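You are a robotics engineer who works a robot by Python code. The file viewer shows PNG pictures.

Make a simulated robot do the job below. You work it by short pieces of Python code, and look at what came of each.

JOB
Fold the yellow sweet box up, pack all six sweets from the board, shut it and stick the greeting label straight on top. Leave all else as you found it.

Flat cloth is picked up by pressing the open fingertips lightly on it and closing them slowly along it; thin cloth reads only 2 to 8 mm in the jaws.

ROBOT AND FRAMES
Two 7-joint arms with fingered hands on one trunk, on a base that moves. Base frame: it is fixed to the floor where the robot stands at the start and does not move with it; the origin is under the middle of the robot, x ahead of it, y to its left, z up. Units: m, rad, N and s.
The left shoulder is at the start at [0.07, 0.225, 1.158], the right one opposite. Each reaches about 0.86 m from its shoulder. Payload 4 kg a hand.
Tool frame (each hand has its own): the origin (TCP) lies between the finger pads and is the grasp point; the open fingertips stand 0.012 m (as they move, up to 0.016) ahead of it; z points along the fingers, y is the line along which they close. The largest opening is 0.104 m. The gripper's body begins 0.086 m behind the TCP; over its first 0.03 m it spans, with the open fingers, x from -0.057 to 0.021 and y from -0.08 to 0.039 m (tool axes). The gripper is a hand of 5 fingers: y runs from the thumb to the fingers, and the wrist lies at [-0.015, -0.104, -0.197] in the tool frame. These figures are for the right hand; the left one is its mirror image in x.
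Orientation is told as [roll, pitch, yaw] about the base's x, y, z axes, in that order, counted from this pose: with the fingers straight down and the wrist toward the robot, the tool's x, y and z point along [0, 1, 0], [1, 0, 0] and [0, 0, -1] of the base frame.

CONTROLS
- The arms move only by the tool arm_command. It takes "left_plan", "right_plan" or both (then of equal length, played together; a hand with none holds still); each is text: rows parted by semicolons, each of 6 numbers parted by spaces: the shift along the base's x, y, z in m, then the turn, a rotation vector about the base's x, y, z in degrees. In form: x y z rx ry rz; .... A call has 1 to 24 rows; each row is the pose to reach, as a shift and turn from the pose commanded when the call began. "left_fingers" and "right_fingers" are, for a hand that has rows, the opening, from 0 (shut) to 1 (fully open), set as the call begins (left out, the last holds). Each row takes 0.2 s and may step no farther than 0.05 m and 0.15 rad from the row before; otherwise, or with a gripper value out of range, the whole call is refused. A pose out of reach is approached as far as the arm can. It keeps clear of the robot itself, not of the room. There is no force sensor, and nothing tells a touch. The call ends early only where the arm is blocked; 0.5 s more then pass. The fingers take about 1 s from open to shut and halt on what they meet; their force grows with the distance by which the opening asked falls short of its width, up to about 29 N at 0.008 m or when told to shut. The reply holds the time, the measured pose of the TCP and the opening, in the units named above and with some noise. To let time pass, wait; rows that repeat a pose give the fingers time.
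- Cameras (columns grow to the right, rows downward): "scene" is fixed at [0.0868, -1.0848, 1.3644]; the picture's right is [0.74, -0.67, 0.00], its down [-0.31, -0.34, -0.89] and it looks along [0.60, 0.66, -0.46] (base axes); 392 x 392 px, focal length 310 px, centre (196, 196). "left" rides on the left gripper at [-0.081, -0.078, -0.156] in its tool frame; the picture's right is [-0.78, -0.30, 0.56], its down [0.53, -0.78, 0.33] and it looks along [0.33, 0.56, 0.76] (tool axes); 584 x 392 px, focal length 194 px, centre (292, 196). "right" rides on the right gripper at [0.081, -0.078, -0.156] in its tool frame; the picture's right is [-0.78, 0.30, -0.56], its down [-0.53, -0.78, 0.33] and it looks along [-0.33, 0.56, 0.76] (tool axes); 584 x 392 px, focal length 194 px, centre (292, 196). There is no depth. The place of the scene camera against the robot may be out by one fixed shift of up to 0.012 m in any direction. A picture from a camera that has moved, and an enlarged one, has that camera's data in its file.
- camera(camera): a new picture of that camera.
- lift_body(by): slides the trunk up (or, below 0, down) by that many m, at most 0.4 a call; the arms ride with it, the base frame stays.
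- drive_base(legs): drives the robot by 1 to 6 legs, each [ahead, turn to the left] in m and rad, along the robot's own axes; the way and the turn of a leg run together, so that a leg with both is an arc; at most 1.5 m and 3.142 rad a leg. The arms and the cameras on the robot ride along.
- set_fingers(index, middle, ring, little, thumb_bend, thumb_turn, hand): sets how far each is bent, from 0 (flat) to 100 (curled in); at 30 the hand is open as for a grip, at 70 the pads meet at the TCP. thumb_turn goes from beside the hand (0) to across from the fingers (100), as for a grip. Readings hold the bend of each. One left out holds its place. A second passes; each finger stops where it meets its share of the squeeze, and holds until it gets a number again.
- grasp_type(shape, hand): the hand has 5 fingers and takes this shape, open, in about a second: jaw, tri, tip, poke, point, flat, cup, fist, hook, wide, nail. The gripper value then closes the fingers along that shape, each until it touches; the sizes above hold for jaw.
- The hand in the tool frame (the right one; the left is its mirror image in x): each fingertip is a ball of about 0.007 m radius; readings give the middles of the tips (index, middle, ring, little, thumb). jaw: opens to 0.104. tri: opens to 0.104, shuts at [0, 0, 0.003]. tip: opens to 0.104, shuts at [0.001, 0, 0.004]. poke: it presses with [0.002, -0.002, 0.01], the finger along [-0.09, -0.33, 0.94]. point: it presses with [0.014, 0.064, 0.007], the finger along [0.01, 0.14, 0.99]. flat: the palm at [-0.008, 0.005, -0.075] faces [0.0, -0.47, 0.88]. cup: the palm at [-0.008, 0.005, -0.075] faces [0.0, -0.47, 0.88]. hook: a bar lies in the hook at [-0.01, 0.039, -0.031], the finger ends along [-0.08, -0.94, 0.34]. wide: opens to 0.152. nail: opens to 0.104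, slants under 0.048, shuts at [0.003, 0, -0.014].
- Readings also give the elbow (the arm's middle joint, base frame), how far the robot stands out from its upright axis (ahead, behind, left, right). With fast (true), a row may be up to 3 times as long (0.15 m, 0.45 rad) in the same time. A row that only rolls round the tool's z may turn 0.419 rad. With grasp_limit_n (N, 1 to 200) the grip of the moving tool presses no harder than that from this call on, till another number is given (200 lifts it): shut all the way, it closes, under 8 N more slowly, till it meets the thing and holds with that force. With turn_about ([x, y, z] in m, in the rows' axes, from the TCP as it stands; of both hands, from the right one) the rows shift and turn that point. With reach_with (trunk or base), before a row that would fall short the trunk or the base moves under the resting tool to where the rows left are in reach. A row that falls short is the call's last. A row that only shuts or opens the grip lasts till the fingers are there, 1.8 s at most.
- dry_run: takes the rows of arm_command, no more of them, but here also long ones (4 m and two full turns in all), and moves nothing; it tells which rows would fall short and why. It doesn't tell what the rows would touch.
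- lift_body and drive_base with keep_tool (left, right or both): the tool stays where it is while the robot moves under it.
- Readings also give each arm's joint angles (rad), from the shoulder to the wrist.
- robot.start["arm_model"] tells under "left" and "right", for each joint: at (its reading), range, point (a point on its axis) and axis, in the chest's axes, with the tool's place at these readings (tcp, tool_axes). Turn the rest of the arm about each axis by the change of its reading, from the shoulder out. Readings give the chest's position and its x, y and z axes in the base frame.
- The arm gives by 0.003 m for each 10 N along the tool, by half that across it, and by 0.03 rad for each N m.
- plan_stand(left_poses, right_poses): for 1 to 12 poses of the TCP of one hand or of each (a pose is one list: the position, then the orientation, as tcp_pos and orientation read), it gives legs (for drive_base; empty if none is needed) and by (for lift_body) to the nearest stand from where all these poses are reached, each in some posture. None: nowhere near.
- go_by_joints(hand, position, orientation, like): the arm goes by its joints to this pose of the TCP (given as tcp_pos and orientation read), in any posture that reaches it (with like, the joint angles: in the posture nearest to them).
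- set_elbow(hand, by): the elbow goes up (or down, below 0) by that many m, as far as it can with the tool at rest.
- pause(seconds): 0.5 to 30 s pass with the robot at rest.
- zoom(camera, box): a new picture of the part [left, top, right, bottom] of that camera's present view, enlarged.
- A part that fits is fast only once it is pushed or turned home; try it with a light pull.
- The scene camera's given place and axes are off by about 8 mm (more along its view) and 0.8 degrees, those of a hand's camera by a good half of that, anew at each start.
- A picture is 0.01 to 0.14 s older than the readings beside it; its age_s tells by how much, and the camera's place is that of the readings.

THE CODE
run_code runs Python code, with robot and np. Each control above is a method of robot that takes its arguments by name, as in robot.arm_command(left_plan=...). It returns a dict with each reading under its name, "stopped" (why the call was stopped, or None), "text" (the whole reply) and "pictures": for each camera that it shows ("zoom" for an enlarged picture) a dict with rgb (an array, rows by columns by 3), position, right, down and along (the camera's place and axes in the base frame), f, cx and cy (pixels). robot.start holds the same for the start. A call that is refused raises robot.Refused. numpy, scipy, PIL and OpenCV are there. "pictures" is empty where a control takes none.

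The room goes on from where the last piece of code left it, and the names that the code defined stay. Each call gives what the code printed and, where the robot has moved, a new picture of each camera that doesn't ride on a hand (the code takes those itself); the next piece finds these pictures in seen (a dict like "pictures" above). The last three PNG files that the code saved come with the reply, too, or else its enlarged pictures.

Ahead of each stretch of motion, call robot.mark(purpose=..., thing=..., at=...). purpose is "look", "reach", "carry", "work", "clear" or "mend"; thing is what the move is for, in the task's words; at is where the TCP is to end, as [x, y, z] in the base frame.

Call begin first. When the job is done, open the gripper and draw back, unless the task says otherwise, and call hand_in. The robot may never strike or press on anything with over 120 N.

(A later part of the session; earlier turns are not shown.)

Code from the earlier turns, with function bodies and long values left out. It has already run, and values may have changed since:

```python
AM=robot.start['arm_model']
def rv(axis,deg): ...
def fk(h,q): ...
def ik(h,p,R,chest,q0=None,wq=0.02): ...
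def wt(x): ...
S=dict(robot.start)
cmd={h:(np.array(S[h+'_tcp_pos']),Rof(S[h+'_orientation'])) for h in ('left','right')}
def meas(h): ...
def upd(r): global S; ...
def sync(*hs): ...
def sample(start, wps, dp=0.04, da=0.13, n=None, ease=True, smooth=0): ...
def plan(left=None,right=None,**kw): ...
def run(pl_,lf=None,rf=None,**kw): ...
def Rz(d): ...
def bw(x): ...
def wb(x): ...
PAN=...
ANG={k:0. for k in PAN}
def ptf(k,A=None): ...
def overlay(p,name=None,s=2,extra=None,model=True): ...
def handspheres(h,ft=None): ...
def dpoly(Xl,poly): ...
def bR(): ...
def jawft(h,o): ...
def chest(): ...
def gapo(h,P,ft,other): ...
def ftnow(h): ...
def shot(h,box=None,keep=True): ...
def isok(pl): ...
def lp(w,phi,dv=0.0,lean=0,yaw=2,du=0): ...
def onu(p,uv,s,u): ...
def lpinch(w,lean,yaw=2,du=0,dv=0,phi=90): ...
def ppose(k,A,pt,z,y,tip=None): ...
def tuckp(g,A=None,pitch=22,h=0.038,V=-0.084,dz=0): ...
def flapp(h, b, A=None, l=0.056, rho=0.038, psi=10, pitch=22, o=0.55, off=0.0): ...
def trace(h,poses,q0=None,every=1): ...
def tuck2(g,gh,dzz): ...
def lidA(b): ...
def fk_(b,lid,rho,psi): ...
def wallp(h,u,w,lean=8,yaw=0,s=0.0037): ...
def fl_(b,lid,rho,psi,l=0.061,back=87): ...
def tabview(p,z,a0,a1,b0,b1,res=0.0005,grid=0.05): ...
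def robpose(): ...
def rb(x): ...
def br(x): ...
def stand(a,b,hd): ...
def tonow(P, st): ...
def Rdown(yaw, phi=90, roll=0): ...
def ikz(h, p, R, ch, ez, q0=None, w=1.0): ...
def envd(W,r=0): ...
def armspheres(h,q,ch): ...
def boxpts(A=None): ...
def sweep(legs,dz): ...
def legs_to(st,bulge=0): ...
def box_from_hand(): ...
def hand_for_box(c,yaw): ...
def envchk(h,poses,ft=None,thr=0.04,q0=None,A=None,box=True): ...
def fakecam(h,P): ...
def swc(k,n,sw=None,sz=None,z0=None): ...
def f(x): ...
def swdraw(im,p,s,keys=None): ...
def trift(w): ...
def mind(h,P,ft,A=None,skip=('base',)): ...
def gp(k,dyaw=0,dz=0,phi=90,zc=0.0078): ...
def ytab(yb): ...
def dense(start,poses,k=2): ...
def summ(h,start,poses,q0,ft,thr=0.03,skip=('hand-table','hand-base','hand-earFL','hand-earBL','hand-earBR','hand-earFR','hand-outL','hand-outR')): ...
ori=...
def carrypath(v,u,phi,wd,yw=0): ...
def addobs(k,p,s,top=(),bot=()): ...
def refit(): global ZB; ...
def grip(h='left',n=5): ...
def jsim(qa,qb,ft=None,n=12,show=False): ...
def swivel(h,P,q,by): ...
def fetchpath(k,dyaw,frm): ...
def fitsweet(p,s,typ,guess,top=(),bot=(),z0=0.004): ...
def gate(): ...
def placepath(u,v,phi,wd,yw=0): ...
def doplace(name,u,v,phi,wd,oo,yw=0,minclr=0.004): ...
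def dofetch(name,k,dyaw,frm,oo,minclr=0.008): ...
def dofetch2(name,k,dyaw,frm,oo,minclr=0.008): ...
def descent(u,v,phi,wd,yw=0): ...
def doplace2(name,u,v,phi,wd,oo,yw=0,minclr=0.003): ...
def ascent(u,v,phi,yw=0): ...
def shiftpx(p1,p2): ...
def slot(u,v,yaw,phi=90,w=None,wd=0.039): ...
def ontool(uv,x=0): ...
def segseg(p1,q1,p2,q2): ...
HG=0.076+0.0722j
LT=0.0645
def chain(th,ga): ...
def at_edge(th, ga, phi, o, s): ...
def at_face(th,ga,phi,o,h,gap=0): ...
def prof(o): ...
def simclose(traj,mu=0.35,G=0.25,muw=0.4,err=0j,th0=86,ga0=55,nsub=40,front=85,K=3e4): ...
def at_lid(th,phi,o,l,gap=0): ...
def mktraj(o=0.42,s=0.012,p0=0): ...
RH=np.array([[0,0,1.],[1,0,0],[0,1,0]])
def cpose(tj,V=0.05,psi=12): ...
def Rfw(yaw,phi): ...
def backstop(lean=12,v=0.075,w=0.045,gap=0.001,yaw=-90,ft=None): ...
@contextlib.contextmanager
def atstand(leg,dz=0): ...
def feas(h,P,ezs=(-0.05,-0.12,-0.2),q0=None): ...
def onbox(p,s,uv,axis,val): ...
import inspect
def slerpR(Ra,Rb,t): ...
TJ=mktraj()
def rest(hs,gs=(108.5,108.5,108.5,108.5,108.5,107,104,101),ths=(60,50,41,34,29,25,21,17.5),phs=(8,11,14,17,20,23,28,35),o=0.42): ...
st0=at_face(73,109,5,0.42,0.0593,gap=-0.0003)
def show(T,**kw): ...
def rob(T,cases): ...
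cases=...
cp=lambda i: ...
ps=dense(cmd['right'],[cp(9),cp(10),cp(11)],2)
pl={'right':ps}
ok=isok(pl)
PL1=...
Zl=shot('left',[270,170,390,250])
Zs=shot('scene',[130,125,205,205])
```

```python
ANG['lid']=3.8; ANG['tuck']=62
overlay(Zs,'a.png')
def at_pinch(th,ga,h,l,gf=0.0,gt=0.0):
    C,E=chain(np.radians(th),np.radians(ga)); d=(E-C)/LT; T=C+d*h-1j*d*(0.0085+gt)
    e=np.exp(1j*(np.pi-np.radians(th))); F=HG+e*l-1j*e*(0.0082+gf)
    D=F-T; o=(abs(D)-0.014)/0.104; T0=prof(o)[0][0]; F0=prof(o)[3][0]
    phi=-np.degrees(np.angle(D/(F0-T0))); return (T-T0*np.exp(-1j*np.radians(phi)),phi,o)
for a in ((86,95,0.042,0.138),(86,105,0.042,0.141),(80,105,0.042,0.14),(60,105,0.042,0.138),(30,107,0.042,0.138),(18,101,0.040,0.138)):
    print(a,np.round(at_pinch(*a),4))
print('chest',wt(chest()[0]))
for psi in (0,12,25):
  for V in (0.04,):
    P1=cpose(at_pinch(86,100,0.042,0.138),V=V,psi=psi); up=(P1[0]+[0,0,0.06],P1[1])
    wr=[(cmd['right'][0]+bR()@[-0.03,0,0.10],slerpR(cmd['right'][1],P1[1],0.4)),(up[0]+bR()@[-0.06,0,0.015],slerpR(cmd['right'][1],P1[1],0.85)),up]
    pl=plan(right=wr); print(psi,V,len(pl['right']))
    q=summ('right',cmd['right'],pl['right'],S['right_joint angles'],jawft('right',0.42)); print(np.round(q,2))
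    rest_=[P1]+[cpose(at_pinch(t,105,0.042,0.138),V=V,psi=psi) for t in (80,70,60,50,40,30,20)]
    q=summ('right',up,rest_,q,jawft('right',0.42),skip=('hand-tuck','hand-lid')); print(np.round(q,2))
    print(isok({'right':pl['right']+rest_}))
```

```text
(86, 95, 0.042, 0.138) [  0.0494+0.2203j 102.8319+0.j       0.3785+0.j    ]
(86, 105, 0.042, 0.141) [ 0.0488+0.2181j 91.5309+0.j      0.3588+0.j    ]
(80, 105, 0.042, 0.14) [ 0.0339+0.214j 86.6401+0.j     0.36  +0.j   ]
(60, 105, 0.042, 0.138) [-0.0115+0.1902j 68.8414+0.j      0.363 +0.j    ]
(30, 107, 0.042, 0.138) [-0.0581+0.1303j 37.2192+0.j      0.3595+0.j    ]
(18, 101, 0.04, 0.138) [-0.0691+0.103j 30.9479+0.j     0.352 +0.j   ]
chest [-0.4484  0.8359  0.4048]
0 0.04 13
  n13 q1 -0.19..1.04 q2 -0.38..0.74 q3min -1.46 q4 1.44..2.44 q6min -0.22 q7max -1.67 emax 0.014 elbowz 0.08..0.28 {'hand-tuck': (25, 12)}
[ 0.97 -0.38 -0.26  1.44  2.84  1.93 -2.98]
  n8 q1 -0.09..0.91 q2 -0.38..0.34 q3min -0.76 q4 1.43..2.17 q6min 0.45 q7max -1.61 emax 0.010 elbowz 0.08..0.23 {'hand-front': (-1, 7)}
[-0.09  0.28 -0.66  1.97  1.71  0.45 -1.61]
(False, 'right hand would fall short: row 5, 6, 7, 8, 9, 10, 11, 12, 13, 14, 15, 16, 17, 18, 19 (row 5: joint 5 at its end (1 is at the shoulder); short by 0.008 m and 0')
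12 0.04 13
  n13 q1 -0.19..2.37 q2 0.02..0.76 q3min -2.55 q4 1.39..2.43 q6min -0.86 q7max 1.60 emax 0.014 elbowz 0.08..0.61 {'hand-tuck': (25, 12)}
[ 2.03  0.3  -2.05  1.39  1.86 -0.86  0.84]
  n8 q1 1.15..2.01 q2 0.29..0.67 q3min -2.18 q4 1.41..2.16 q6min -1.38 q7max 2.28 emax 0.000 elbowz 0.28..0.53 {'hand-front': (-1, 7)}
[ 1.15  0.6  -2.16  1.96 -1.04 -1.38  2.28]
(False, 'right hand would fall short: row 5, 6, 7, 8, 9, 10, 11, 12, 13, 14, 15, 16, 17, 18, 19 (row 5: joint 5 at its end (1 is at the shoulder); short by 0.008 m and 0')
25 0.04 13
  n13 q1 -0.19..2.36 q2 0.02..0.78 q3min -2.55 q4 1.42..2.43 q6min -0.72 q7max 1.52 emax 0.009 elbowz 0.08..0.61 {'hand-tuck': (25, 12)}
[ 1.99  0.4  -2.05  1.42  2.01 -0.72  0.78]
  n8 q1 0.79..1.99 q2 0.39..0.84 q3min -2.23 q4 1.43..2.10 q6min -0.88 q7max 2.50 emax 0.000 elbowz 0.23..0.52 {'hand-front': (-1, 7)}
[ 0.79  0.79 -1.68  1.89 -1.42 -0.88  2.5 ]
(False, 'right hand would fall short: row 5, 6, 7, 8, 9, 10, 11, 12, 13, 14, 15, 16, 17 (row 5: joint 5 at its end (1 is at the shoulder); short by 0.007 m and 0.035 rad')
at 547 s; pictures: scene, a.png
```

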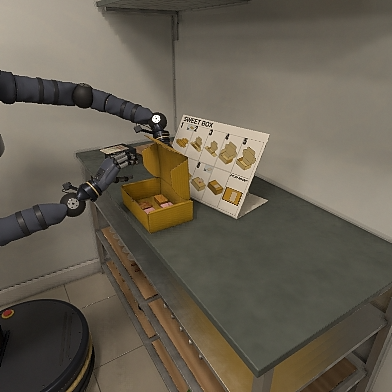

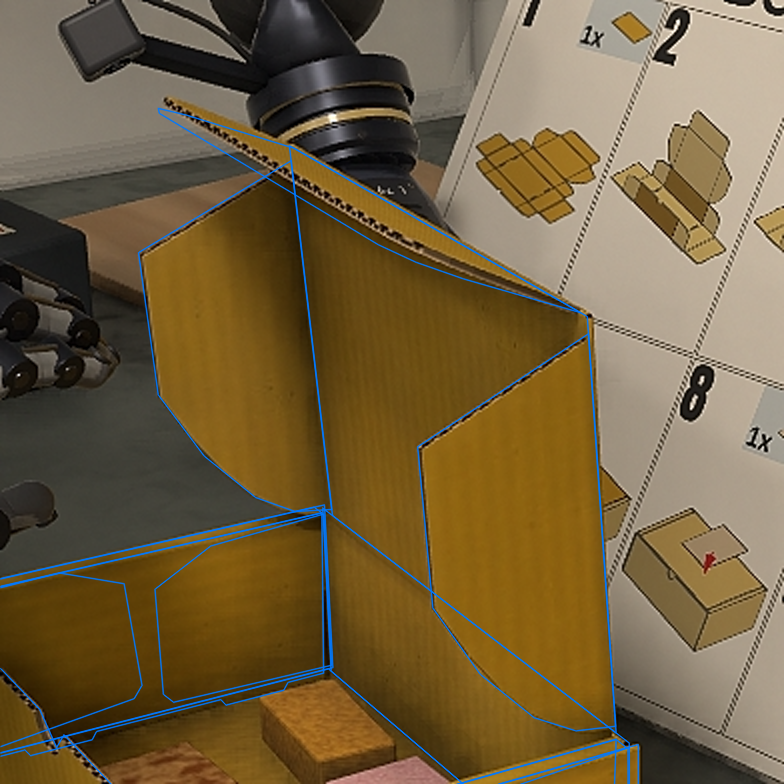

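```python
ANG['tuck']=58.5
rng=np.random.default_rng(0); rg=np.array(AM['right']['range'])
def sols(h,P,n=60):
    out=[]
    for k in range(n):
        q0=rng.uniform(rg[:,0],rg[:,1]); q,e,ea,pts=ik(h,P[0],P[1],chest(),q0,wq=0.002)
        if e<0.001 and ea<0.5: out.append(np.r_[q,wt(pts[3]),np.minimum(q-rg[:,0],rg[:,1]-q).min()])
    out=np.array(out); return out[np.argsort(out[:,9])] if len(out) else out
np.set_printoptions(linewidth=200,suppress=True)
P1=cpose(at_pinch(86,105,0.042,0.14),V=0.04,psi=0); up=(P1[0]+[0,0,0.055],P1[1])
for nm,P in (('now',cmd['right']),('up',up),('end',cpose(TJ[-1],V=0.04,psi=0))):
    s=sols('right',P); print(nm); print(np.round(s[s[:,-1]>0.1][:40],2))
```

```text
now
[[-0.19  0.01 -0.32  1.9  -0.54  0.29  0.58 -0.48  0.62  0.08  0.41]
 [-0.2  -0.04 -0.28  1.9   2.44 -0.32 -2.42 -0.48  0.63  0.08  0.36]
 [-0.06  0.28 -0.57  1.9  -2.42 -0.33  2.63 -0.46  0.52  0.08  0.37]
 [-0.06  0.28 -0.57  1.9   0.74  0.33 -0.53 -0.46  0.52  0.08  0.61]
 [-0.24 -0.2  -0.16  1.9  -1.08  0.45  1.   -0.48  0.68  0.09  0.21]
 [-0.03  0.32 -0.61  1.9   0.85  0.36 -0.61 -0.46  0.51  0.09  0.61]
 [-0.01  0.34 -0.64  1.9  -2.22 -0.39  2.47 -0.45  0.5   0.09  0.53]
 [-0.01  0.35 -0.66  1.9  -2.19 -0.4   2.45 -0.45  0.5   0.09  0.56]
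 [-0.25 -0.26 -0.11  1.9  -1.18  0.52  1.07 -0.47  0.7   0.09  0.14]
 [ 0.1   0.46 -0.81  1.9   1.21  0.54 -0.86 -0.43  0.46  0.11  0.61]
 [ 0.22  0.55 -0.98  1.9   1.36  0.67 -0.93 -0.41  0.43  0.12  0.61]
 [ 0.3   0.59 -1.07  1.9  -1.72 -0.75  2.19 -0.39  0.41  0.14  0.61]
 [ 0.43  0.63 -1.24  1.9   1.52  0.87 -0.97 -0.37  0.4   0.15  0.61]
 [ 0.44  0.64 -1.26  1.9   1.53  0.89 -0.97 -0.37  0.39  0.16  0.61]
 [ 0.47  0.64 -1.29  1.9  -1.6  -0.91  2.17 -0.36  0.39  0.16  0.61]
 [ 0.5   0.65 -1.33  1.9  -1.58 -0.94  2.17 -0.36  0.39  0.17  0.61]
 [ 0.56  0.66 -1.4   1.9  -1.55 -0.98  2.17 -0.35  0.38  0.17  0.61]
 [ 0.58  0.66 -1.42  1.9   1.6   1.   -0.97 -0.34  0.38  0.18  0.61]
 [ 0.7   0.67 -1.57  1.9   1.67  1.1  -0.96 -0.32  0.37  0.2   0.61]
 [ 0.74  0.67 -1.63  1.9  -1.45 -1.14  2.18 -0.31  0.37  0.2   0.61]
 [ 0.88  0.65 -1.8   1.9   1.76  1.25 -0.94 -0.29  0.37  0.23  0.61]
 [ 0.99  0.62 -1.94  1.9  -1.33 -1.35  2.22 -0.27  0.37  0.25  0.61]
 [ 1.07  0.59 -2.04  1.9   1.86  1.43 -0.9  -0.25  0.37  0.26  0.53]
 [ 1.2   0.53 -2.2   1.9  -1.19 -1.55  2.29 -0.22  0.38  0.29  0.36]
 [ 1.26  0.49 -2.28  1.9  -1.15 -1.61  2.31 -0.21  0.39  0.3   0.28]]
up
[[ 0.97 -0.26 -0.29  1.49  0.02 -1.89  0.15 -0.15  0.62  0.24  0.12]
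 [ 1.   -0.19 -0.36  1.49  0.12 -1.88  0.22 -0.15  0.59  0.25  0.13]
 [ 1.07 -0.04 -0.55  1.49  0.37 -1.84  0.41 -0.15  0.54  0.26  0.17]
 [ 1.09 -0.02 -0.58  1.49  0.4  -1.83  0.44 -0.15  0.54  0.27  0.18]
 [ 1.1   0.   -0.61  1.49  0.43 -1.82  0.46 -0.15  0.53  0.27  0.19]
 [ 1.11  0.01 -0.62  1.49  0.44 -1.81  0.47 -0.15  0.53  0.27  0.19]
 [ 1.13  0.04 -0.66  1.49  0.49 -1.8   0.51 -0.15  0.52  0.28  0.21]
 [ 1.14  0.05 -0.68  1.49  0.51 -1.79  0.52 -0.15  0.52  0.28  0.22]
 [ 1.18  0.1  -0.75  1.49 -2.55  1.75 -2.56 -0.15  0.5   0.29  0.25]
 [ 1.19  0.11 -0.77  1.49 -2.53  1.74 -2.55 -0.15  0.5   0.3   0.26]
 [ 1.23  0.15 -0.84  1.49  0.68 -1.71  0.64 -0.15  0.49  0.31  0.3 ]
 [ 1.38  0.25 -1.08  1.49  0.88 -1.58  0.77 -0.15  0.45  0.35  0.43]
 [ 1.48  0.29 -1.23  1.49  1.   -1.48  0.84 -0.15  0.44  0.38  0.52]
 [ 1.48  0.29 -1.23  1.49  1.   -1.48  0.84 -0.15  0.44  0.38  0.52]
 [ 1.52  0.31 -1.28  1.49  1.03 -1.45  0.86 -0.15  0.44  0.39  0.55]
 [ 1.9   0.31 -1.83  1.49 -1.74  1.08 -2.14 -0.17  0.44  0.5   0.71]
 [ 2.    0.28 -1.97  1.49  1.5  -0.98  1.02 -0.17  0.45  0.53  0.59]
 [ 2.01  0.28 -1.99  1.49 -1.63  0.97 -2.12 -0.17  0.45  0.54  0.58]
 [ 2.04  0.26 -2.03  1.49 -1.6   0.94 -2.12 -0.18  0.46  0.54  0.54]
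 [ 2.07  0.25 -2.07  1.49 -1.56  0.9  -2.12 -0.18  0.46  0.55  0.49]
 [ 2.1   0.23 -2.12  1.49  1.62 -0.86  1.02 -0.18  0.47  0.56  0.44]
 [ 2.23  0.13 -2.33  1.49 -1.32  0.69 -2.16 -0.19  0.5   0.6   0.23]]
end
[[ 0.02  0.31 -0.7   2.11 -0.44 -0.85  0.7  -0.44  0.51  0.09  0.41]
 [-0.27 -0.23 -0.29  2.11 -0.09 -0.67 -0.22 -0.48  0.7   0.09  0.17]
 [-0.27 -0.24 -0.28  2.11 -0.08 -0.67 -0.23 -0.48  0.7   0.09  0.16]
 [ 0.28  0.52 -1.02  2.11 -0.5  -1.01  1.09 -0.39  0.43  0.13  0.41]
 [ 0.29  0.52 -1.02  2.11 -0.5  -1.01  1.09 -0.39  0.43  0.13  0.41]
 [ 0.52  0.61 -1.28  2.11 -0.49 -1.12  1.32 -0.35  0.39  0.16  0.41]
 [ 0.54  0.62 -1.31  2.11  2.65  1.13 -1.81 -0.34  0.39  0.17  0.21]
 [ 0.9   0.64 -1.71  2.11 -0.44 -1.27  1.63 -0.28  0.37  0.23  0.41]
 [ 0.97  0.63 -1.79  2.11 -0.43 -1.29  1.69 -0.27  0.37  0.24  0.41]
 [ 0.99  0.62 -1.81  2.11  2.72  1.3  -1.44 -0.26  0.37  0.25  0.15]
 [ 1.15  0.58 -1.99  2.11 -0.38 -1.36  1.85 -0.23  0.37  0.28  0.41]
 [ 1.28  0.52 -2.13  2.11 -0.34 -1.41  1.97 -0.21  0.38  0.31  0.41]
 [ 1.45  0.4  -2.33  2.11 -0.26 -1.47  2.16 -0.18  0.41  0.35  0.24]
 [ 1.54  0.31 -2.44  2.11 -0.21 -1.5   2.29 -0.16  0.43  0.38  0.12]]
at 547 s; pictures: none, as the robot has not moved
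```

```python
def Rp(phi,psi,yaw=0): return bR()@Rz(yaw)@rv([0,1,0],phi)@Rz(psi)@RH
P1=cpose(at_pinch(86,105,0.042,0.14),V=0.04,psi=6); up=(P1[0]+[0,0,0.055],P1[1]); print(wb(up[0]))
rest_=[P1]+[cpose(at_pinch(t,105,0.042,0.138),V=0.04,psi=6) for t in (70,50,30,20)]+[cpose(TJ[-1],V=0.04,psi=6)]
for ps1,v1 in ((20,0.04),(28,0.03),(35,0.02),(45,0.0)):
    wr=[(bw([-0.075,v1,0.21]),Rp(32,ps1)),(bw([-0.06,v1,0.27]),Rp(60,ps1*0.8)),(bw([0.0,0.035,0.29]),Rp(85,10)),up]
    pl=plan(right=wr); print(ps1,v1,len(pl['right']))
    q=summ('right',cmd['right'],pl['right'],S['right_joint angles'],jawft('right',0.42)); print(np.round(q,2))
    print(isok({'right':pl['right']+rest_}))
```

```text
[0.0489 0.0397 0.2726]
20 0.04 13
  n13 q1 -0.19..2.35 q2 0.03..0.84 q3min -2.55 q4 1.50..2.34 q6min -0.77 q7max 1.57 emax 0.014 elbowz 0.08..0.61 {'hand-tuck': (13, 12)}
[ 2.11  0.27 -2.15  1.5   1.69 -0.77  1.  ]
(False, 'right hand would fall short: row 6, 7, 8, 9, 10, 11, 12, 13, 14, 15, 16, 17 (row 6: joint 5 at its end (1 is at the shoulder); short by 0.013 m and 0.105 rad; a')
28 0.03 14
  n14 q1 -0.18..2.35 q2 0.03..0.96 q3min -2.55 q4 1.50..2.31 q6min -0.76 q7max 1.55 emax 0.013 elbowz 0.08..0.61 {'hand-tuck': (13, 13)}
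[ 2.11  0.27 -2.16  1.5   1.7  -0.76  1.  ]
(False, 'right hand would fall short: row 8, 9, 10, 11, 12, 13, 14, 15, 16, 17, 18 (row 8: joint 3, 5 at its end (1 is at the shoulder); short by 0.007 m and 0.052 rad; ')
35 0.02 15
  n15 q1 -0.18..2.35 q2 0.03..1.02 q3min -2.55 q4 1.50..2.27 q6min -0.76 q7max 1.53 emax 0.012 elbowz 0.08..0.61 {'hand-tuck': (13, 14)}
[ 2.12  0.26 -2.16  1.5   1.71 -0.76  1.  ]
(False, 'right hand would fall short: row 10, 11, 12, 13, 14, 15, 16, 17, 18, 19 (row 10: joint 3, 5 at its end (1 is at the shoulder); short by 0.015 m and 0.122 rad; a')
45 0.0 17
  n17 q1 -0.18..2.34 q2 0.03..1.09 q3min -2.55 q4 1.50..2.19 q6min -0.82 q7max 1.51 emax 0.010 elbowz 0.08..0.60 {'hand-tuck': (13, 16)}
[ 2.07  0.29 -2.08  1.5   1.64 -0.82  1.01]
(False, 'right hand would fall short: row 12, 13, 14, 15, 16, 17, 18, 19, 20, 21 (row 12: joint 3, 5 at its end (1 is at the shoulder); short by 0.007 m and 0.07 rad; an')
at 547 s; pictures: scene
```

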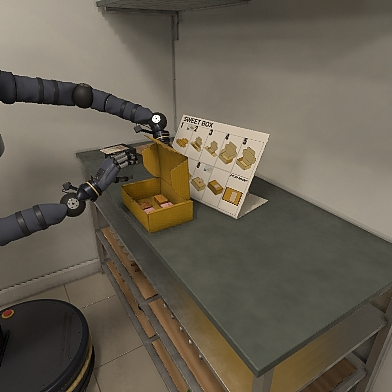

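```python
def cpose2(tj,V=0.05,psi=12,yaw=0):
    p,phi,o=tj; R=Rz(yaw)@rv([0,1,0],phi)@Rz(psi)@RH; T=prof(o)[0][0]; t=p+T*np.exp(-1j*np.radians(phi))
    return (bw([t.real,V,t.imag])-bR()@R@np.array([0,T.imag,T.real]),bR()@R)
for psi,yaw in ((0,0),(-10,0),(-20,0),(-10,-10),(-20,-10),(-10,10),(-20,10),(-30,0)):
    P1=cpose2(at_pinch(86,105,0.042,0.14),V=0.05,psi=psi,yaw=yaw); up=(P1[0]+[0,0,0.055],P1[1])
    rest_=[P1]+[cpose2(at_pinch(t,105,0.042,0.138),V=0.05,psi=psi,yaw=yaw) for t in (70,50,30,20)]+[cpose2(TJ[-1],V=0.05,psi=psi,yaw=yaw)]
    R1=cmd['right'][1]
    wr=[(bw([-0.07,0.05,0.22]),slerpR(R1,P1[1],0.3)),(bw([-0.04,0.05,0.285]),slerpR(R1,P1[1],0.7)),(bw([0.02,0.05,0.29]),slerpR(R1,P1[1],0.95)),up]
    pl=plan(right=wr); print(psi,yaw,len(pl['right']))
    q=summ('right',cmd['right'],pl['right'],S['right_joint angles'],jawft('right',0.42)); print(np.round(q,2))
    print(isok({'right':pl['right']+rest_}))
```

```text
0 0 12
  n12 q1 -0.19..0.98 q2 -0.38..0.70 q3min -1.41 q4 1.53..2.34 q6min -0.22 q7max -1.70 emax 0.012 elbowz 0.08..0.26 {'hand-tuck': (13, 11)}
[ 0.89 -0.38 -0.3   1.53  2.84  1.86 -2.98]
(False, 'right hand would fall short: row 5, 6, 7, 8, 9, 10, 11, 12, 13, 14, 15 (row 5: joint 5 at its end (1 is at the shoulder); short by 0.007 m and 0.052 rad; anothe')
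-10 0 13
  n13 q1 -0.19..0.96 q2 -0.38..0.59 q3min -1.09 q4 1.44..2.34 q6min -0.23 q7max -2.06 emax 0.010 elbowz 0.08..0.24 {'hand-tuck': (13, 12)}
[ 0.96 -0.38 -0.37  1.44  2.84  1.89 -2.98]
(False, 'right hand would fall short: row 6, 7, 8, 9, 10, 11, 12, 13, 14, 15, 16 (row 6: joint 5 at its end (1 is at the shoulder); short by 0.015 m and 0.122 rad; anoth')
-20 0 13
  n13 q1 -0.19..0.99 q2 -0.33..0.31 q3min -0.76 q4 1.40..2.34 q6min -0.23 q7max -2.46 emax 0.008 elbowz 0.08..0.25 {'hand-tuck': (13, 12)}
[ 0.99 -0.33 -0.52  1.4   2.84  1.9  -2.98]
(False, 'right hand would fall short: row 6, 7, 8, 9, 10, 11, 12, 13, 14 (row 6: joint 5 at its end (1 is at the shoulder); short by 0.013 m and 0.105 rad; another postu')
-10 -10 13
  n13 q1 -0.19..0.98 q2 -0.37..0.22 q3min -0.69 q4 1.42..2.34 q6min -0.23 q7max -2.45 emax 0.001 elbowz 0.08..0.25 {'hand-tuck': (13, 12)}
[ 0.98 -0.37 -0.33  1.42  2.84  1.92 -2.97]
(False, 'right hand would fall short: row 6, 7, 8, 9, 10, 11, 12, 13, 14, 15, 16 (row 6: joint 5 at its end (1 is at the shoulder); short by 0.01 m and 0.087 rad; anothe')
-20 -10 13
  n13 q1 -0.20..1.02 q2 -0.34..0.20 q3min -0.63 q4 1.35..2.34 q6min -0.23 q7max -2.46 emax 0.002 elbowz 0.08..0.26 {'hand-tuck': (13, 12)}
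[ 1.02 -0.34 -0.47  1.35  2.82  1.94 -2.97]
(True, 'every row is in reach')
-10 10 13
  n13 q1 -0.19..1.23 q2 -0.37..0.73 q3min -1.66 q4 1.47..2.34 q6min -0.23 q7max -1.60 emax 0.019 elbowz 0.08..0.32 {'hand-tuck': (13, 12)}
[ 0.93 -0.37 -0.43  1.47  2.84  1.85 -2.98]
(False, 'right hand would fall short: row 6, 7, 8, 9, 10, 11, 12, 13, 14, 15, 16 (row 6: joint 5 at its end (1 is at the shoulder); short by 0.017 m and 0.122 rad; anoth')
-20 10 13
  n13 q1 -0.19..0.95 q2 -0.31..0.63 q3min -1.16 q4 1.47..2.34 q6min -0.23 q7max -2.08 emax 0.017 elbowz 0.08..0.24 {'hand-tuck': (13, 12)}
[ 0.95 -0.31 -0.58  1.47  2.84  1.86 -2.98]
(False, 'right hand would fall short: row 6, 7, 8, 9, 10, 11, 12, 13, 14, 15, 16 (row 6: joint 5 at its end (1 is at the shoulder); short by 0.015 m and 0.122 rad; anoth')
-30 0 14
  n14 q1 -0.19..1.03 q2 -0.29..0.24 q3min -0.71 q4 1.36..2.34 q6min -0.24 q7max -2.47 emax 0.007 elbowz 0.08..0.26 {'hand-tuck': (13, 13)}
[ 1.03 -0.29 -0.67  1.36  2.84  1.92 -2.98]
(False, 'right hand would fall short: row 10, 11, 12, 13, 14, 15 (row 10: joint 5, 7 at its end (1 is at the shoulder); short by 0.009 m and 0.07 rad; another posture of')
at 547 s; pictures: scene
```

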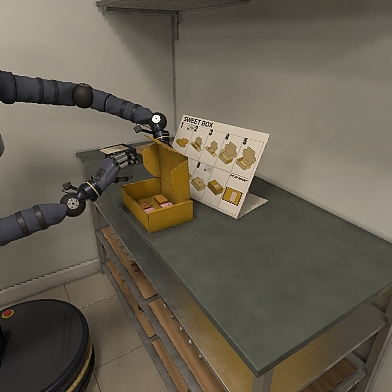

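```python
def jsweep(h,q0,q1,ft,n=30):
    cp_,cR=chest(); best={}; P=[]
    h2='left' if h=='right' else 'right'
    N2,X2,r2=handspheres(h2); W2=cmd[h2][0]+X2@cmd[h2][1].T; Xa2,ra2=armspheres(h2,np.array(S[h2+'_joint angles']),chest()); W2=np.r_[W2,Xa2]; r2=np.r_[r2,ra2]
    for t in np.linspace(0,1,n):
        q=q0+(q1-q0)*t; a,b,_=fk(h,q); p=cR@a+cp_; R=cR@b; P.append(wb(p))
        N,X,r=handspheres(h,ft); W=p+X@R.T; Xb=wb(W); d=envd(W,r)
        for k in PAN:
            Rk,tk=ptf(k); d[k]=(dpoly((Xb-tk)@Rk,PAN[k][3])-r).min()
        d['other']=(np.linalg.norm(W[:,None]-W2[None],axis=-1)-r[:,None]-r2[None]).min()
        for k,v in d.items():
            if v<best.get(k,1): best[k]=v
    P=np.array(P); print('  TCP u %.3f..%.3f v %.3f..%.3f w %.3f..%.3f'%(P[:,0].min(),P[:,0].max(),P[:,1].min(),P[:,1].max(),P[:,2].min(),P[:,2].max()),{k:round(v*1000) for k,v in best.items() if v<0.08 or k=='other'})
qn=np.array(S['right_joint angles'])
for (u,v,w,phi,psi) in ((-0.085,0.03,0.25,35,5),(-0.085,0.03,0.27,45,5),(-0.08,0.02,0.28,55,5),(-0.08,0.0,0.28,65,5)):
    PV=(bw([u,v,w]),Rp(phi,psi)); q,e,ea,pts=ik('right',*PV,chest(),[0.3,0.1,-0.45,2.1,0.1,-0.7,0.1],wq=0.005)
    print((u,v,w,phi,psi),np.round(q,2),round(e,4),'wrist-shoulder',round(np.linalg.norm(pts[0]-pts[5]),3)); jsweep('right',qn,q,jawft('right',0.42))
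```

```text
(-0.085, 0.03, 0.25, 35, 5) [-0.06  0.03 -0.41  2.41 -0.1  -0.74  0.13] 0.0 wrist-shoulder 0.251
  TCP u -0.092..-0.058 v 0.030..0.125 w 0.160..0.250 {'front': 50, 'tuck': 61, 'earFL': 80, 'topL': 76, 'inL': 76, 'flapL': 65, 'other': 88}
(-0.085, 0.03, 0.27, 45, 5) [ 0.15  0.01 -0.43  2.46 -0.08 -1.17  0.18] 0.0 wrist-shoulder 0.234
  TCP u -0.105..-0.058 v 0.030..0.158 w 0.160..0.270 {'front': 50, 'tuck': 56, 'earFL': 80, 'topL': 76, 'inL': 76, 'flapL': 66, 'other': 83}
(-0.08, 0.02, 0.28, 55, 5) [ 0.36  0.01 -0.39  2.43  0.02 -1.5   0.22] 0.0 wrist-shoulder 0.245
  TCP u -0.111..-0.058 v 0.020..0.170 w 0.160..0.280 {'front': 50, 'tuck': 54, 'earFL': 80, 'topL': 76, 'inL': 76, 'flapL': 67, 'other': 79}
(-0.08, 0.0, 0.28, 65, 5) [ 0.52  0.05 -0.33  2.37  0.17 -1.74  0.27] 0.0 wrist-shoulder 0.269
  TCP u -0.114..-0.058 v -0.000..0.167 w 0.160..0.280 {'front': 50, 'tuck': 49, 'earFL': 80, 'topL': 76, 'inL': 76, 'flapL': 68, 'other': 81}
at 547 s; pictures: none, as the robot has not moved
```

```python
PV=(bw([-0.068,0.04,0.235]),Rp(30,5)); qV,e,ea,pts=ik('right',*PV,chest(),[0.0,0.15,-0.5,2.2,0.0,-0.6,0.1],wq=0.005)
print(np.round(qV,2),e); jsweep('right',qn,qV,jawft('right',0.42))
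P1=cpose(at_pinch(86,105,0.042,0.14),V=0.045,psi=6); up=(P1[0]+[0,0,0.055],P1[1])
wr=[(bw([-0.03,0.045,0.285]),Rp(60,6)),(bw([0.02,0.045,0.292]),Rp(84,6)),up]
ps=sample(PV,wr); q=summ('right',PV,ps,qV,jawft('right',0.42)); print(np.round(q,2))
rest_=[P1]+[cpose(at_pinch(t,105,0.042,0.138),V=0.045,psi=6) for t in (80,70,60,50,40,30,20)]+[cpose(t,V=0.045,psi=6) for t in TJ[17:]]
q=summ('right',up,rest_,q,jawft('right',0.42),skip=('hand-tuck','hand-lid')); print(np.round(q,2))
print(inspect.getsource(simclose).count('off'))
def simc3(traj,mu=0.35,G=0.25,muw=0.4,err=0j,th0=86,ga0=58.5,nsub=30,front=85,K=3e4,kl=1.0,Y=50):
    th=np.radians(th0); ga=np.radians(ga0); Y=np.radians(Y); g0=ga; b0=np.pi/2-th-G*(np.cos(th)+0.17*np.sin(th))/kl; st={}; out=[]
    W0=-0.076+0.001j; W1=W0+0.071*np.exp(1j*np.radians(180-front))
    for (a,b) in zip(traj[:-1],traj[1:]):
        for t in np.arange(1,nsub+1)/nsub:
            p=a[0]+(b[0]-a[0])*t+err; ph=np.radians(a[1]+(b[1]-a[1])*t); e=np.exp(-1j*ph)
            caps=[(p+x*e,p+y*e,r,mu) for x,y,r in prof(a[2]+(b[2]-a[2])*t)]+[(W0,W1,0.001,muw)]
            q_0=np.array([th,ga]); D=1.5
            for it in range(14):
                C,E=chain(th,ga); be=np.pi/2-th
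                Q=np.array([kl*min(be-b0,Y)-G*(np.cos(th)+0.17*np.sin(th)),-min(ga-g0,Y)])-D*(np.array([th,ga])-q_0); Hs=np.diag([kl+D,1+D]); Ft=0j; nst={}; cs=[]
                for i,(x,y,r,m) in enumerate(caps):
                    for j,(s0,s1) in enumerate(((HG,C),(C,E))):
                        if abs((x+y)/2-(s0+s1)/2)>0.13: continue
                        d,pc,pk=segseg(s0,s1,x,y); pen=r+0.001-d
                        if pen<=0: continue
                        n=(pc-pk)/d; tn=1j*n; X=pk+n*r; J=np.array([-1j*(X-HG),1j*(X-C) if j else 0j]); Jn=(J*np.conj(n)).real; Jt=(J*np.conj(tn)).real
                        ec=(s1-s0)/abs(s1-s0); ek=(y-x)/abs(y-x); sl=0
                        if (i,j) in st: lc,lk,s_=st[(i,j)]; sl=s_+(((s0+lc*ec)-(x+lk*ek))*np.conj(tn)).real
                        N=K*pen; stick=abs(sl)<=m*pen
                        if not stick: sl=np.sign(sl)*m*pen
                        nst[(i,j)]=((X-s0)/ec,(X-x)/ek,sl); Q=Q+N*Jn-K*sl*Jt
                        Hs=Hs+(K*np.outer(Jn,Jn)+K*np.outer(Jt,Jt) if stick else K*np.outer(Jn-np.sign(sl)*m*Jt,Jn)+0.02*K*np.outer(Jt,Jt)); cs.append('%d-%s h%.3f N%.1f%s'%(i,'lid' if j==0 else 'tuck',abs(X-s0),N,'' if stick else ' slip'))
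                        if i<5: Ft+=N*n-K*sl*tn
                dq=np.linalg.solve(Hs,Q); dq*=min(1,0.003/max(np.abs(dq).max(),1e-12))*(1 if it<7 else 0.5); th+=dq[0]; ga+=dq[1]
                if np.abs(dq).max()<2e-6: break
            st=nst; b0=max(b0,np.pi/2-th-Y); g0=max(g0,ga-Y)
        out.append((np.degrees(th),np.degrees(ga),chain(th,ga)[1],Ft,cs))
    return out
# which parameters reproduce the slip (theta 73, tuck 109, h 0.059 at entry 8; off by entry 11)?
for mu in (0.1,0.2,0.35):
    for kl in (1,2,3.5):
        o=simc3(TJ[:12],mu=mu,kl=kl,ga0=53.5,err=-0.001j-0.0007,nsub=20); print(mu,kl,[(round(x[0]),round(x[1])) for x in o[5:]],o[7][4])
```

```text
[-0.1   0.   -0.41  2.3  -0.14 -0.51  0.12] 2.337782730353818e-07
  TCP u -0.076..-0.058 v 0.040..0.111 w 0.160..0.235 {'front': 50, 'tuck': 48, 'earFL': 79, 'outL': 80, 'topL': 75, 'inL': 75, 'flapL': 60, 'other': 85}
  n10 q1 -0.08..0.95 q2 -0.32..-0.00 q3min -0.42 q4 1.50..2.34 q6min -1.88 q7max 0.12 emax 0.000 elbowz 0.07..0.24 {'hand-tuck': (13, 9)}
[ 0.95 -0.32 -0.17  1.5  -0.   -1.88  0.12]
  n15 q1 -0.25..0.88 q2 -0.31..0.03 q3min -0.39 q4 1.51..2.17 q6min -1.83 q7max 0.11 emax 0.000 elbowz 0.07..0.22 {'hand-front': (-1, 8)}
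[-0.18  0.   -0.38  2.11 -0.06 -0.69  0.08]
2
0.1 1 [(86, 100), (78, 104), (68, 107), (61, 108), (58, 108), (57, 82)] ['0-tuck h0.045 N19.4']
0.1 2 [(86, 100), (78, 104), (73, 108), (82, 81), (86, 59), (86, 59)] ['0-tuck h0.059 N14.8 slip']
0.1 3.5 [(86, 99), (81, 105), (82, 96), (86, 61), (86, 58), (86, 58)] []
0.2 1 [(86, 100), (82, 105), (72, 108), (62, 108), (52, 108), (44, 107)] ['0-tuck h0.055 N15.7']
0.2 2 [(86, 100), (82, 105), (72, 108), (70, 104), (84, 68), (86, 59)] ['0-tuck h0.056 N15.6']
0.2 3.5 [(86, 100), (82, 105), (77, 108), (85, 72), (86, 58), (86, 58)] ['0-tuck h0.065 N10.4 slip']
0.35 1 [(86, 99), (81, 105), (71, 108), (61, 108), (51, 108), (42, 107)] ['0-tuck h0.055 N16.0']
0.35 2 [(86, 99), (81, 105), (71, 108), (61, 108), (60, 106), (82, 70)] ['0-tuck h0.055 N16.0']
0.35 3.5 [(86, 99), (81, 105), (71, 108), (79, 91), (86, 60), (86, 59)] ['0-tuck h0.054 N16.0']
at 547 s; pictures: none, as the robot has not moved
```

```python
from scipy.optimize import brentq
def at_pin(th,ga,h,o=0.42):
    l=brentq(lambda l:at_pinch(th,ga,h,l)[2]-o,0.10,0.149); t=at_pinch(th,ga,h,l); return (t[0],t[1],o)
def mk2(o=0.42):
    T=[at_face(86,58.5,88,o,0.046,gap=0.012)]+[at_face(86,g,p,o,0.046) for g,p in ((58.5,90),(68,91),(78,92),(88,92),(97,92))]
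    T+=[at_face(85,104,91,o,0.046)]
    T+=[at_pin(t,g,h,o) for t,g,h in ((80,106,0.046),(72,106,0.0455),(64,106.5,0.045),(56,107,0.0445),(48,107.5,0.044),(41,108,0.0435),(34,108.5,0.043),(29,108.5,0.0425),(25,107,0.042),(21,104,0.041),(17.5,101,0.040))]
    T+=[at_lid(t,p,o,l) for t,p,l in ((16.5,44,0.133),(16,50,0.133),(15,55,0.133),(11,56,0.133),(6,56,0.133),(2,56,0.133),(-1,56,0.133))]
    return T
T2=mk2()
for i,t in enumerate(T2): print(i,np.round(t[0],4),round(t[1],1))
o=simc3(T2,mu=0.15,kl=2)
for i,x in enumerate(o): print(i+1,round(x[0],1),round(x[1],1),np.round(x[2],4),np.round(x[3],1),x[4])
for kw in (dict(mu=0.35,kl=3.5),dict(mu=0.35,kl=1),dict(mu=0.6,kl=2),dict(mu=0.2,kl=2,err=0.003),dict(mu=0.2,kl=2,err=-0.003),dict(mu=0.35,kl=2,err=0.003j),dict(mu=0.35,kl=2,err=-0.003j)):
    o=simc3(T2,nsub=20,**kw); print(kw,[(round(x[0]),round(x[1])) for x in o[4::2]],'end',round(o[-1][0],1),round(o[-1][1],1),'Fmax',round(max(abs(x[3]) for x in o)),[round(float(x[2].real),4) for x in o if 0.062<x[2].imag<0.082])
```

```text
0 (0.0629+0.2649j) 88
1 (0.0575+0.2532j) 90
2 (0.0533+0.2462j) 91
3 (0.0501+0.2382j) 92
4 (0.0482+0.2303j) 92
5 (0.0477+0.223j) 92
6 (0.0456+0.2168j) 91
7 (0.0339+0.2063j) 97.3
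8 (0.0162+0.1987j) 90.8
9 (-0.0001+0.1884j) 84.2
10 (-0.0147+0.1761j) 77.6
11 (-0.0275+0.162j) 70.9
12 (-0.0368+0.1485j) 65.2
13 (-0.0444+0.134j) 59.4
14 (-0.0489+0.1233j) 55.4
15 (-0.0529+0.1151j) 52.2
16 (-0.057+0.107j) 49.8
17 (-0.0602+0.0999j) 48.2
18 (-0.0721+0.0999j) 44
19 (-0.0743+0.1013j) 50
20 (-0.0763+0.1013j) 55
21 (-0.0791+0.0928j) 56
22 (-0.0816+0.0814j) 56
23 (-0.0828+0.0722j) 56
24 (-0.0833+0.0653j) 56
1 86.0 58.5 (0.0084+0.2512j) 0j []
2 83.2 60.5 (-0.0012+0.2456j) (-0.2-0.9j) ['0-tuck h0.040 N0.9 slip']
3 79.6 62.9 (-0.0126+0.238j) (-0.4-2.5j) ['0-tuck h0.032 N2.5 slip']
4 75.1 64.5 (-0.0259+0.2286j) (-0.2-5.4j) ['0-tuck h0.020 N5.3 slip']
5 69.5 61.9 (-0.0402+0.221j) (0.1-9.1j) ['0-tuck h0.006 N9.0 slip']
6 64.8 58.5 (-0.0519+0.2146j) (-2.4-5.2j) ['0-lid h0.150 N2.8 slip', '0-tuck h0.001 N2.8 slip']
7 59.3 58.5 (-0.0648+0.2018j) (-4.3-3.7j) ['0-lid h0.150 N2.8 slip', '0-tuck h0.001 N2.8 slip']
8 51.5 58.5 (-0.0811+0.1814j) (-4.9-5.5j) ['0-lid h0.150 N3.6 slip', '0-tuck h0.001 N3.6 slip']
9 43.6 58.5 (-0.0946+0.1588j) (-5.4-7.2j) ['0-lid h0.150 N4.4 slip', '0-tuck h0.001 N4.4 slip']
10 35.7 58.5 (-0.1049+0.1346j) (-5.3-8.7j) ['0-lid h0.150 N5.0 slip', '0-tuck h0.001 N5.0 slip']
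11 27.9 58.5 (-0.1117+0.1092j) (-4.5-9j) ['0-lid h0.150 N5.0 slip', '0-tuck h0.001 N5.0 slip']
12 21.0 58.5 (-0.1148+0.0865j) (-3.8-9.3j) ['0-lid h0.150 N5.0 slip', '0-tuck h0.001 N5.0 slip']
13 14.1 58.5 (-0.1152+0.0637j) (-3.1-9.5j) ['0-lid h0.150 N5.0 slip', '0-tuck h0.001 N5.0 slip']
14 9.3 58.5 (-0.1138+0.0477j) (-2.3-9.7j) ['0-lid h0.150 N5.0 slip', '0-tuck h0.001 N5.0 slip']
15 5.7 58.1 (-0.1122+0.036j) (-0.3-10.7j) ['0-lid h0.150 N5.3 slip', '0-tuck h0.001 N5.3 slip', '5-tuck h0.018 N1.1']
16 2.9 40.0 (-0.1248+0.0407j) (16.5-42.7j) ['0-lid h0.150 N22.6 slip', '0-tuck h0.000 N22.6 slip', '5-tuck h0.012 N28.9 slip']
17 0.5 50.1 (-0.1155+0.0246j) (20.1-22.2j) ['0-lid h0.150 N14.7 slip', '0-tuck h0.001 N14.9 slip']
18 5.5 69.0 (-0.1017+0.0289j) 0j ['5-tuck h0.018 N10.4 slip']
19 5.5 69.0 (-0.1017+0.0289j) 0j ['5-tuck h0.018 N10.4 slip']
20 5.5 69.0 (-0.1017+0.0289j) 0j ['5-tuck h0.018 N10.4 slip']
21 5.5 69.0 (-0.1017+0.0289j) 0j ['5-tuck h0.018 N10.4 slip']
22 5.5 69.0 (-0.1017+0.0289j) 0j ['5-tuck h0.018 N10.4']
23 2.2 58.5 (-0.1092+0.0241j) (-2-10.8j) ['3-lid h0.133 N10.8 slip']
24 -0.8 58.5 (-0.1065+0.0145j) (-1.5-11.3j) ['3-lid h0.133 N11.3 slip']
{'mu': 0.35, 'kl': 3.5} [(81, 92), (74, 104), (64, 105), (48, 106), (34, 107), (26, 106), (18, 100), (16, 96), (11, 95), (2, 91)] end -0.7 88.3 Fmax 34 [-0.0699, -0.0729]
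{'mu': 0.35, 'kl': 1} [(69, 61), (59, 59), (44, 59), (28, 59), (14, 59), (6, 58), (1, 43), (4, 62), (4, 62), (2, 59)] end -0.9 58.5 Fmax 51 [-0.1152]
{'mu': 0.6, 'kl': 2} [(83, 94), (76, 104), (60, 105), (44, 106), (30, 108), (22, 106), (15, 99), (16, 96), (11, 95), (2, 90)] end -0.8 88.2 Fmax 29 [-0.068, -0.0697]
{'mu': 0.2, 'kl': 2, 'err': 0.003} [(70, 61), (60, 58), (44, 59), (28, 59), (14, 59), (6, 58), (0, 45), (5, 69), (5, 69), (2, 59)] end -0.9 58.5 Fmax 72 [-0.1152]
{'mu': 0.2, 'kl': 2, 'err': -0.003} [(70, 65), (59, 59), (43, 59), (28, 59), (14, 59), (6, 59), (3, 51), (6, 70), (6, 70), (2, 59)] end -0.8 58.5 Fmax 65 [-0.1152]
{'mu': 0.35, 'kl': 2, 'err': 0.003j} [(78, 84), (72, 99), (56, 101), (49, 104), (35, 106), (27, 105), (19, 100), (17, 96), (12, 96), (3, 91)] end 0.5 89.2 Fmax 35 [-0.0706, -0.0735]
{'mu': 0.35, 'kl': 2, 'err': (-0-0.003j)} [(78, 95), (70, 112), (59, 109), (47, 108), (33, 108), (24, 106), (16, 100), (15, 96), (10, 95), (1, 90)] end -2.1 87.1 Fmax 45 [-0.0672, -0.0693]
at 547 s; pictures: none, as the robot has not moved
```

```python
def pinc(th,ga,h,o,pm):
    try: t=at_pin(th,ga,h,o)
    except ValueError: return at_face(th,ga,pm,o,h)
    return t if t[1]<pm else at_face(th,ga,pm,o,h)
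def mk3(o=0.42,pm=100):
    T=[at_face(86,58.5,pm-3,o,0.047,gap=0.012),at_face(86,58.5,pm,o,0.047)]
    T+=[pinc(t,g,h,o,pm) for t,g,h in ((81,65,0.047),(76,71,0.047),(70,76,0.047),(63,82,0.047),(56,89,0.0465),(49,96,0.046),(42,102,0.045),(35,106,0.044),(29,107.5,0.043),(25,106.5,0.0422),(21,104,0.0412),(17.5,101,0.040))]
    T+=[at_lid(t,p,o,l) for t,p,l in ((16.5,51,0.132),(15,55,0.133),(11,56,0.133),(6,56,0.133),(2,56,0.133),(-1,56,0.133))]
    return T
CASES=(dict(mu=0.1,kl=2),dict(mu=0.2,kl=1.4),dict(mu=0.35,kl=3.5),dict(mu=0.35,kl=1),dict(mu=0.6,kl=2),dict(mu=0.2,kl=2,err=0.003),dict(mu=0.2,kl=2,err=-0.003),dict(mu=0.35,kl=2.5,err=0.003j),dict(mu=0.35,kl=2.5,err=-0.003j),dict(mu=0.1,kl=3,err=0.002j))
def rob3(T,cases=CASES):
    for kw in cases:
        o=simc3(T,nsub=20,**kw); print(kw,[(round(x[0]),round(x[1])) for x in o[2:13:2]],'end',round(o[-1][0],1),round(o[-1][1],1),'gmax',round(max(x[1] for x in o)),'Fmax',round(max(abs(x[3]) for x in o)),[round(float(x[2].real),4) for x in o if 0.062<x[2].imag<0.082])
T3=mk3()
for i,t in enumerate(T3): print(i,np.round(t[0],4),round(t[1],1))
o=simc3(T3,mu=0.15,kl=2)
for i,x in enumerate(o): print(i+1,round(x[0],1),round(x[1],1),np.round(x[2],4),np.round(x[3],1),x[4])
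rob3(T3)
```

```text
0 (0.0623+0.2608j) 97
1 (0.0567+0.2486j) 100
2 (0.0387+0.239j) 100
3 (0.0227+0.2279j) 100
4 (0.0062+0.2167j) 95.2
5 (-0.0108+0.2043j) 83.8
6 (-0.0244+0.1889j) 74.0
7 (-0.0346+0.1717j) 66.1
8 (-0.0411+0.1539j) 61.6
9 (-0.0461+0.1371j) 57.6
10 (-0.0501+0.1236j) 54.2
11 (-0.0535+0.1152j) 51.7
12 (-0.0572+0.107j) 49.4
13 (-0.0602+0.0999j) 48.2
14 (-0.0732+0.1025j) 51
15 (-0.0763+0.1013j) 55
16 (-0.0791+0.0928j) 56
17 (-0.0816+0.0814j) 56
18 (-0.0828+0.0722j) 56
19 (-0.0833+0.0653j) 56
1 86.0 58.5 (0.0084+0.2512j) 0j []
2 80.2 62.6 (-0.011+0.2391j) (-0.7-1.5j) ['0-tuck h0.045 N1.7 slip']
3 74.7 67.6 (-0.0275+0.2244j) (-0.3-3.7j) ['0-tuck h0.044 N3.7']
4 68.4 72.4 (-0.0434+0.2069j) -5.7j ['0-tuck h0.043 N5.6']
5 61.4 78.8 (-0.0571+0.1843j) (1.4-8.2j) ['0-tuck h0.043 N8.3']
6 56.0 88.2 (-0.0622+0.1619j) (3.9-10.9j) ['0-tuck h0.047 N11.2 slip', '3-lid h0.140 N0.8 slip']
7 49.0 95.1 (-0.0668+0.1388j) (6.6-13.4j) ['0-tuck h0.046 N13.9 slip', '3-lid h0.135 N2.9 slip']
8 42.1 101.0 (-0.0684+0.1173j) (9.5-15.5j) ['0-tuck h0.045 N16.4 slip', '3-lid h0.128 N5.8 slip']
9 35.2 104.8 (-0.0687+0.0979j) (12.1-16.5j) ['0-tuck h0.045 N18.2', '3-lid h0.123 N9.8 slip']
10 29.3 106.3 (-0.069+0.0825j) (13.5-16.4j) ['0-tuck h0.044 N19.0 slip', '3-lid h0.119 N15.8 slip']
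11 25.3 105.3 (-0.0705+0.0725j) (14.3-15.4j) ['0-tuck h0.043 N19.0 slip', '3-lid h0.119 N15.5']
12 21.2 102.8 (-0.0729+0.0626j) (11.3-12.7j) ['0-tuck h0.042 N18.4 slip', '3-lid h0.120 N14.5 slip']
13 17.7 99.8 (-0.0754+0.0538j) (11.8-12j) ['0-tuck h0.041 N17.6 slip', '3-lid h0.120 N13.5 slip']
14 16.7 96.4 (-0.0788+0.0518j) (-7.1-15j) ['3-lid h0.132 N16.4 slip', '5-tuck h0.065 N12.0 slip']
15 15.2 96.2 (-0.0785+0.0478j) (-6.4-14.6j) ['3-lid h0.133 N15.8 slip', '5-tuck h0.065 N11.7 slip']
16 11.2 95.2 (-0.0775+0.0371j) (-5-13.9j) ['3-lid h0.133 N14.6 slip', '5-tuck h0.065 N11.0 slip']
17 6.2 93.0 (-0.0763+0.0239j) (-3.4-13j) ['3-lid h0.133 N13.3 slip', '5-tuck h0.065 N10.0 slip']
18 2.2 90.5 (-0.0754+0.0134j) (-2.3-12.4j) ['3-lid h0.133 N12.4 slip', '5-tuck h0.065 N9.1 slip']
19 -0.8 88.2 (-0.0747+0.0055j) (-1.6-11.9j) ['3-lid h0.133 N11.9 slip', '5-tuck h0.065 N8.4 slip']
{'mu': 0.1, 'kl': 2} [(75, 67), (62, 80), (49, 95), (35, 105), (25, 105), (18, 100)] end -0.8 88.2 gmax 106 Fmax 21 [-0.0705, -0.0729]
{'mu': 0.2, 'kl': 1.4} [(74, 66), (61, 78), (47, 93), (35, 105), (25, 105), (18, 100)] end -0.9 88.2 gmax 106 Fmax 20 [-0.0705, -0.0729]
{'mu': 0.35, 'kl': 3.5} [(75, 69), (63, 81), (49, 95), (35, 105), (26, 105), (18, 100)] end -0.7 88.3 gmax 106 Fmax 33 [-0.0705, -0.0729]
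{'mu': 0.35, 'kl': 1} [(74, 65), (60, 77), (46, 93), (32, 104), (23, 105), (16, 99)] end -0.9 88.1 gmax 106 Fmax 23 [-0.0694, -0.0706]
{'mu': 0.6, 'kl': 2} [(75, 68), (62, 79), (48, 94), (34, 105), (24, 105), (18, 100)] end -0.8 88.2 gmax 106 Fmax 23 [-0.0693, -0.0706]
{'mu': 0.2, 'kl': 2, 'err': 0.003} [(75, 68), (62, 81), (50, 98), (36, 108), (26, 109), (18, 104)] end -0.8 88.2 gmax 110 Fmax 23 [-0.0662, -0.0685]
{'mu': 0.2, 'kl': 2, 'err': -0.003} [(74, 67), (61, 77), (48, 92), (34, 101), (25, 101), (17, 96)] end -0.8 88.2 gmax 102 Fmax 21 [-0.0734, -0.0749, -0.0774]
{'mu': 0.35, 'kl': 2.5, 'err': 0.003j} [(76, 67), (63, 78), (50, 93), (36, 104), (27, 105), (19, 100)] end 0.5 89.3 gmax 105 Fmax 27 [-0.0711, -0.0735]
{'mu': 0.35, 'kl': 2.5, 'err': (-0-0.003j)} [(74, 69), (60, 80), (48, 97), (34, 106), (24, 106), (16, 100)] end -2.1 87.1 gmax 107 Fmax 28 [-0.0683, -0.0699]
{'mu': 0.1, 'kl': 3, 'err': 0.002j} [(77, 69), (63, 80), (50, 94), (36, 104), (26, 105), (19, 100)] end 0.1 89.0 gmax 106 Fmax 24 [-0.0709, -0.0733]
at 547 s; pictures: none, as the robot has not moved
```

```python
T3=mk3(pm=90); rob3(T3)
print([round(t[1]) for t in T3])
V3,PS3=0.045,4
cq=lambda i:(cpose(T3[i],V=V3,psi=PS3)[0]+[0,0,-0.001],cpose(T3[i],V=V3,psi=PS3)[1])
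up=(cq(0)[0]+[0,0,0.006],cq(0)[1]); print(wb(up[0]))
wr=[(bw([-0.03,0.045,0.285]),Rp(58,5)),(bw([0.025,0.045,0.292]),Rp(80,4)),up]
ps=sample(PV,wr); q=summ('right',PV,ps,qV,jawft('right',0.42)); print(np.round(q,2))
q=summ('right',up,[cq(i) for i in range(len(T3))],q,jawft('right',0.42),skip=('hand-tuck','hand-lid')); print(np.round(q,2))
print([gapo('right',P,jawft('right',0.42),cmd['left']) for P in ps[::3]+[up,cq(2),cq(5)]])
```

```text
{'mu': 0.1, 'kl': 2} [(75, 67), (62, 80), (49, 95), (35, 105), (25, 105), (18, 100)] end -0.8 88.2 gmax 106 Fmax 21 [-0.0705, -0.0729]
{'mu': 0.2, 'kl': 1.4} [(74, 66), (60, 77), (46, 93), (35, 105), (25, 105), (18, 100)] end -0.9 88.2 gmax 106 Fmax 20 [-0.0705, -0.0729]
{'mu': 0.35, 'kl': 3.5} [(75, 69), (63, 81), (49, 95), (35, 105), (26, 105), (18, 100)] end -0.7 88.3 gmax 106 Fmax 33 [-0.0705, -0.0729]
{'mu': 0.35, 'kl': 1} [(74, 65), (60, 76), (46, 93), (32, 104), (22, 105), (16, 99)] end -0.9 88.1 gmax 106 Fmax 24 [-0.0694, -0.0705]
{'mu': 0.6, 'kl': 2} [(75, 68), (61, 78), (47, 94), (33, 105), (24, 105), (17, 100)] end -0.8 88.2 gmax 106 Fmax 24 [-0.0694, -0.0706]
{'mu': 0.2, 'kl': 2, 'err': 0.003} [(75, 68), (61, 80), (50, 98), (36, 108), (26, 109), (18, 104)] end -0.8 88.2 gmax 110 Fmax 23 [-0.0662, -0.0685]
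{'mu': 0.2, 'kl': 2, 'err': -0.003} [(74, 67), (61, 77), (48, 92), (34, 101), (25, 101), (17, 96)] end -0.8 88.2 gmax 102 Fmax 21 [-0.0734, -0.0749, -0.0774]
{'mu': 0.35, 'kl': 2.5, 'err': 0.003j} [(76, 67), (63, 77), (50, 93), (36, 104), (27, 105), (19, 100)] end 0.5 89.3 gmax 105 Fmax 27 [-0.0711, -0.0735]
{'mu': 0.35, 'kl': 2.5, 'err': (-0-0.003j)} [(74, 69), (59, 79), (48, 97), (34, 106), (24, 106), (16, 100)] end -2.1 87.1 gmax 107 Fmax 28 [-0.0683, -0.0699]
{'mu': 0.1, 'kl': 3, 'err': 0.002j} [(77, 69), (63, 80), (50, 94), (36, 104), (26, 105), (19, 100)] end 0.1 89.0 gmax 106 Fmax 24 [-0.0709, -0.0733]
[87, 90, 90, 90, 90, 84, 74, 66, 62, 58, 54, 52, 49, 48, 51, 55, 56, 56, 56, 56]
[0.062  0.0448 0.2708]
  n9 q1 -0.07..0.91 q2 -0.32..-0.01 q3min -0.42 q4 1.53..2.33 q6min -1.80 q7max 0.11 emax 0.000 elbowz 0.07..0.23 {'hand-tuck': (15, 8)}
[ 0.91 -0.32 -0.2   1.53 -0.04 -1.78  0.09]
  n20 q1 -0.18..0.90 q2 -0.32..0.01 q3min -0.41 q4 1.52..2.17 q6min -1.85 q7max 0.14 emax 0.000 elbowz 0.07..0.23 {'hand-front': (-3, 13)}
[-0.18  0.01 -0.41  2.1  -0.14 -0.69  0.13]
['ind-cam 129', 'ind-cam 120', 'ind-cam 117', 'ind-cuff 107', 'ind-palm 93', 'ind-palm 93']
at 547 s; pictures: none, as the robot has not moved
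```

```python
T3[13]=pinc(19,102,0.0402,0.42,90); T3[14]=at_lid(17.5,52,0.42,0.132)
print(mind('right',cq(13),jawft('right',0.42),skip=('base','lid','tuck','flapL','flapR')))
robot.mark(purpose='mend',thing='lid of the sweet box',at=[float(x) for x in up[0]])
r=upd(robot.go_by_joints(hand='right',position=[float(x) for x in PV[0]],orientation=ori(PV[1]),like=[float(x) for x in qV]))
print(r['text'][:300]); sync('right'); print(wb(cmd['right'][0]),np.round(S['right_joint angles'],2),'left',wb(meas('left')[0]),'chest',wt(chest()[0]))
pl=plan(right=wr); ok=isok({'right':pl['right']+[cq(i) for i in range(1,len(T3))]}); print(ok)
if ok[0]:
    run(pl)
PL1=shot('left'); PR1=shot('right'); Z1=shot('scene',[115,105,215,215])
overlay(PL1,'a.png'); overlay(PR1,'b.png'); overlay(Z1,'c.png')
```

```text
(np.float64(0.000526792436246093), 'thumb-front')
clock: 550.9
left_tcp_pos: [0.724, -0.1759, 0.8812]
left_orientation: [-0.203, 0.04, -1.572]
left_gripper_width: 0.0439
left_shape: tri
left_bend: [53.0, 53.0, 95.0, 96.0, 54.0, 100.0]
left_fingertips: [[-0.0092, 0.0307, 0.0042], [0.0078, 0.0289, 0.0037], [0.0247, -0.007, -0.0561], [0.036, -0.0078, 
[-0.0688  0.0393  0.2353] [-0.1   0.   -0.41  2.3  -0.13 -0.51  0.11] left [0.0905 0.1206 0.0609] chest [-0.4475  0.8361  0.4047]
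(True, 'every row is in reach')
right T [0.1579 0.6813 0.2708] err mm [ 0.3  1.1 -0. ] deg 0.42 w 0.0441 q [ 1.06  0.04 -0.61  1.53  0.44 -1.7   0.49]
at 553 s; pictures: scene, a.png, b.png, c.png
```

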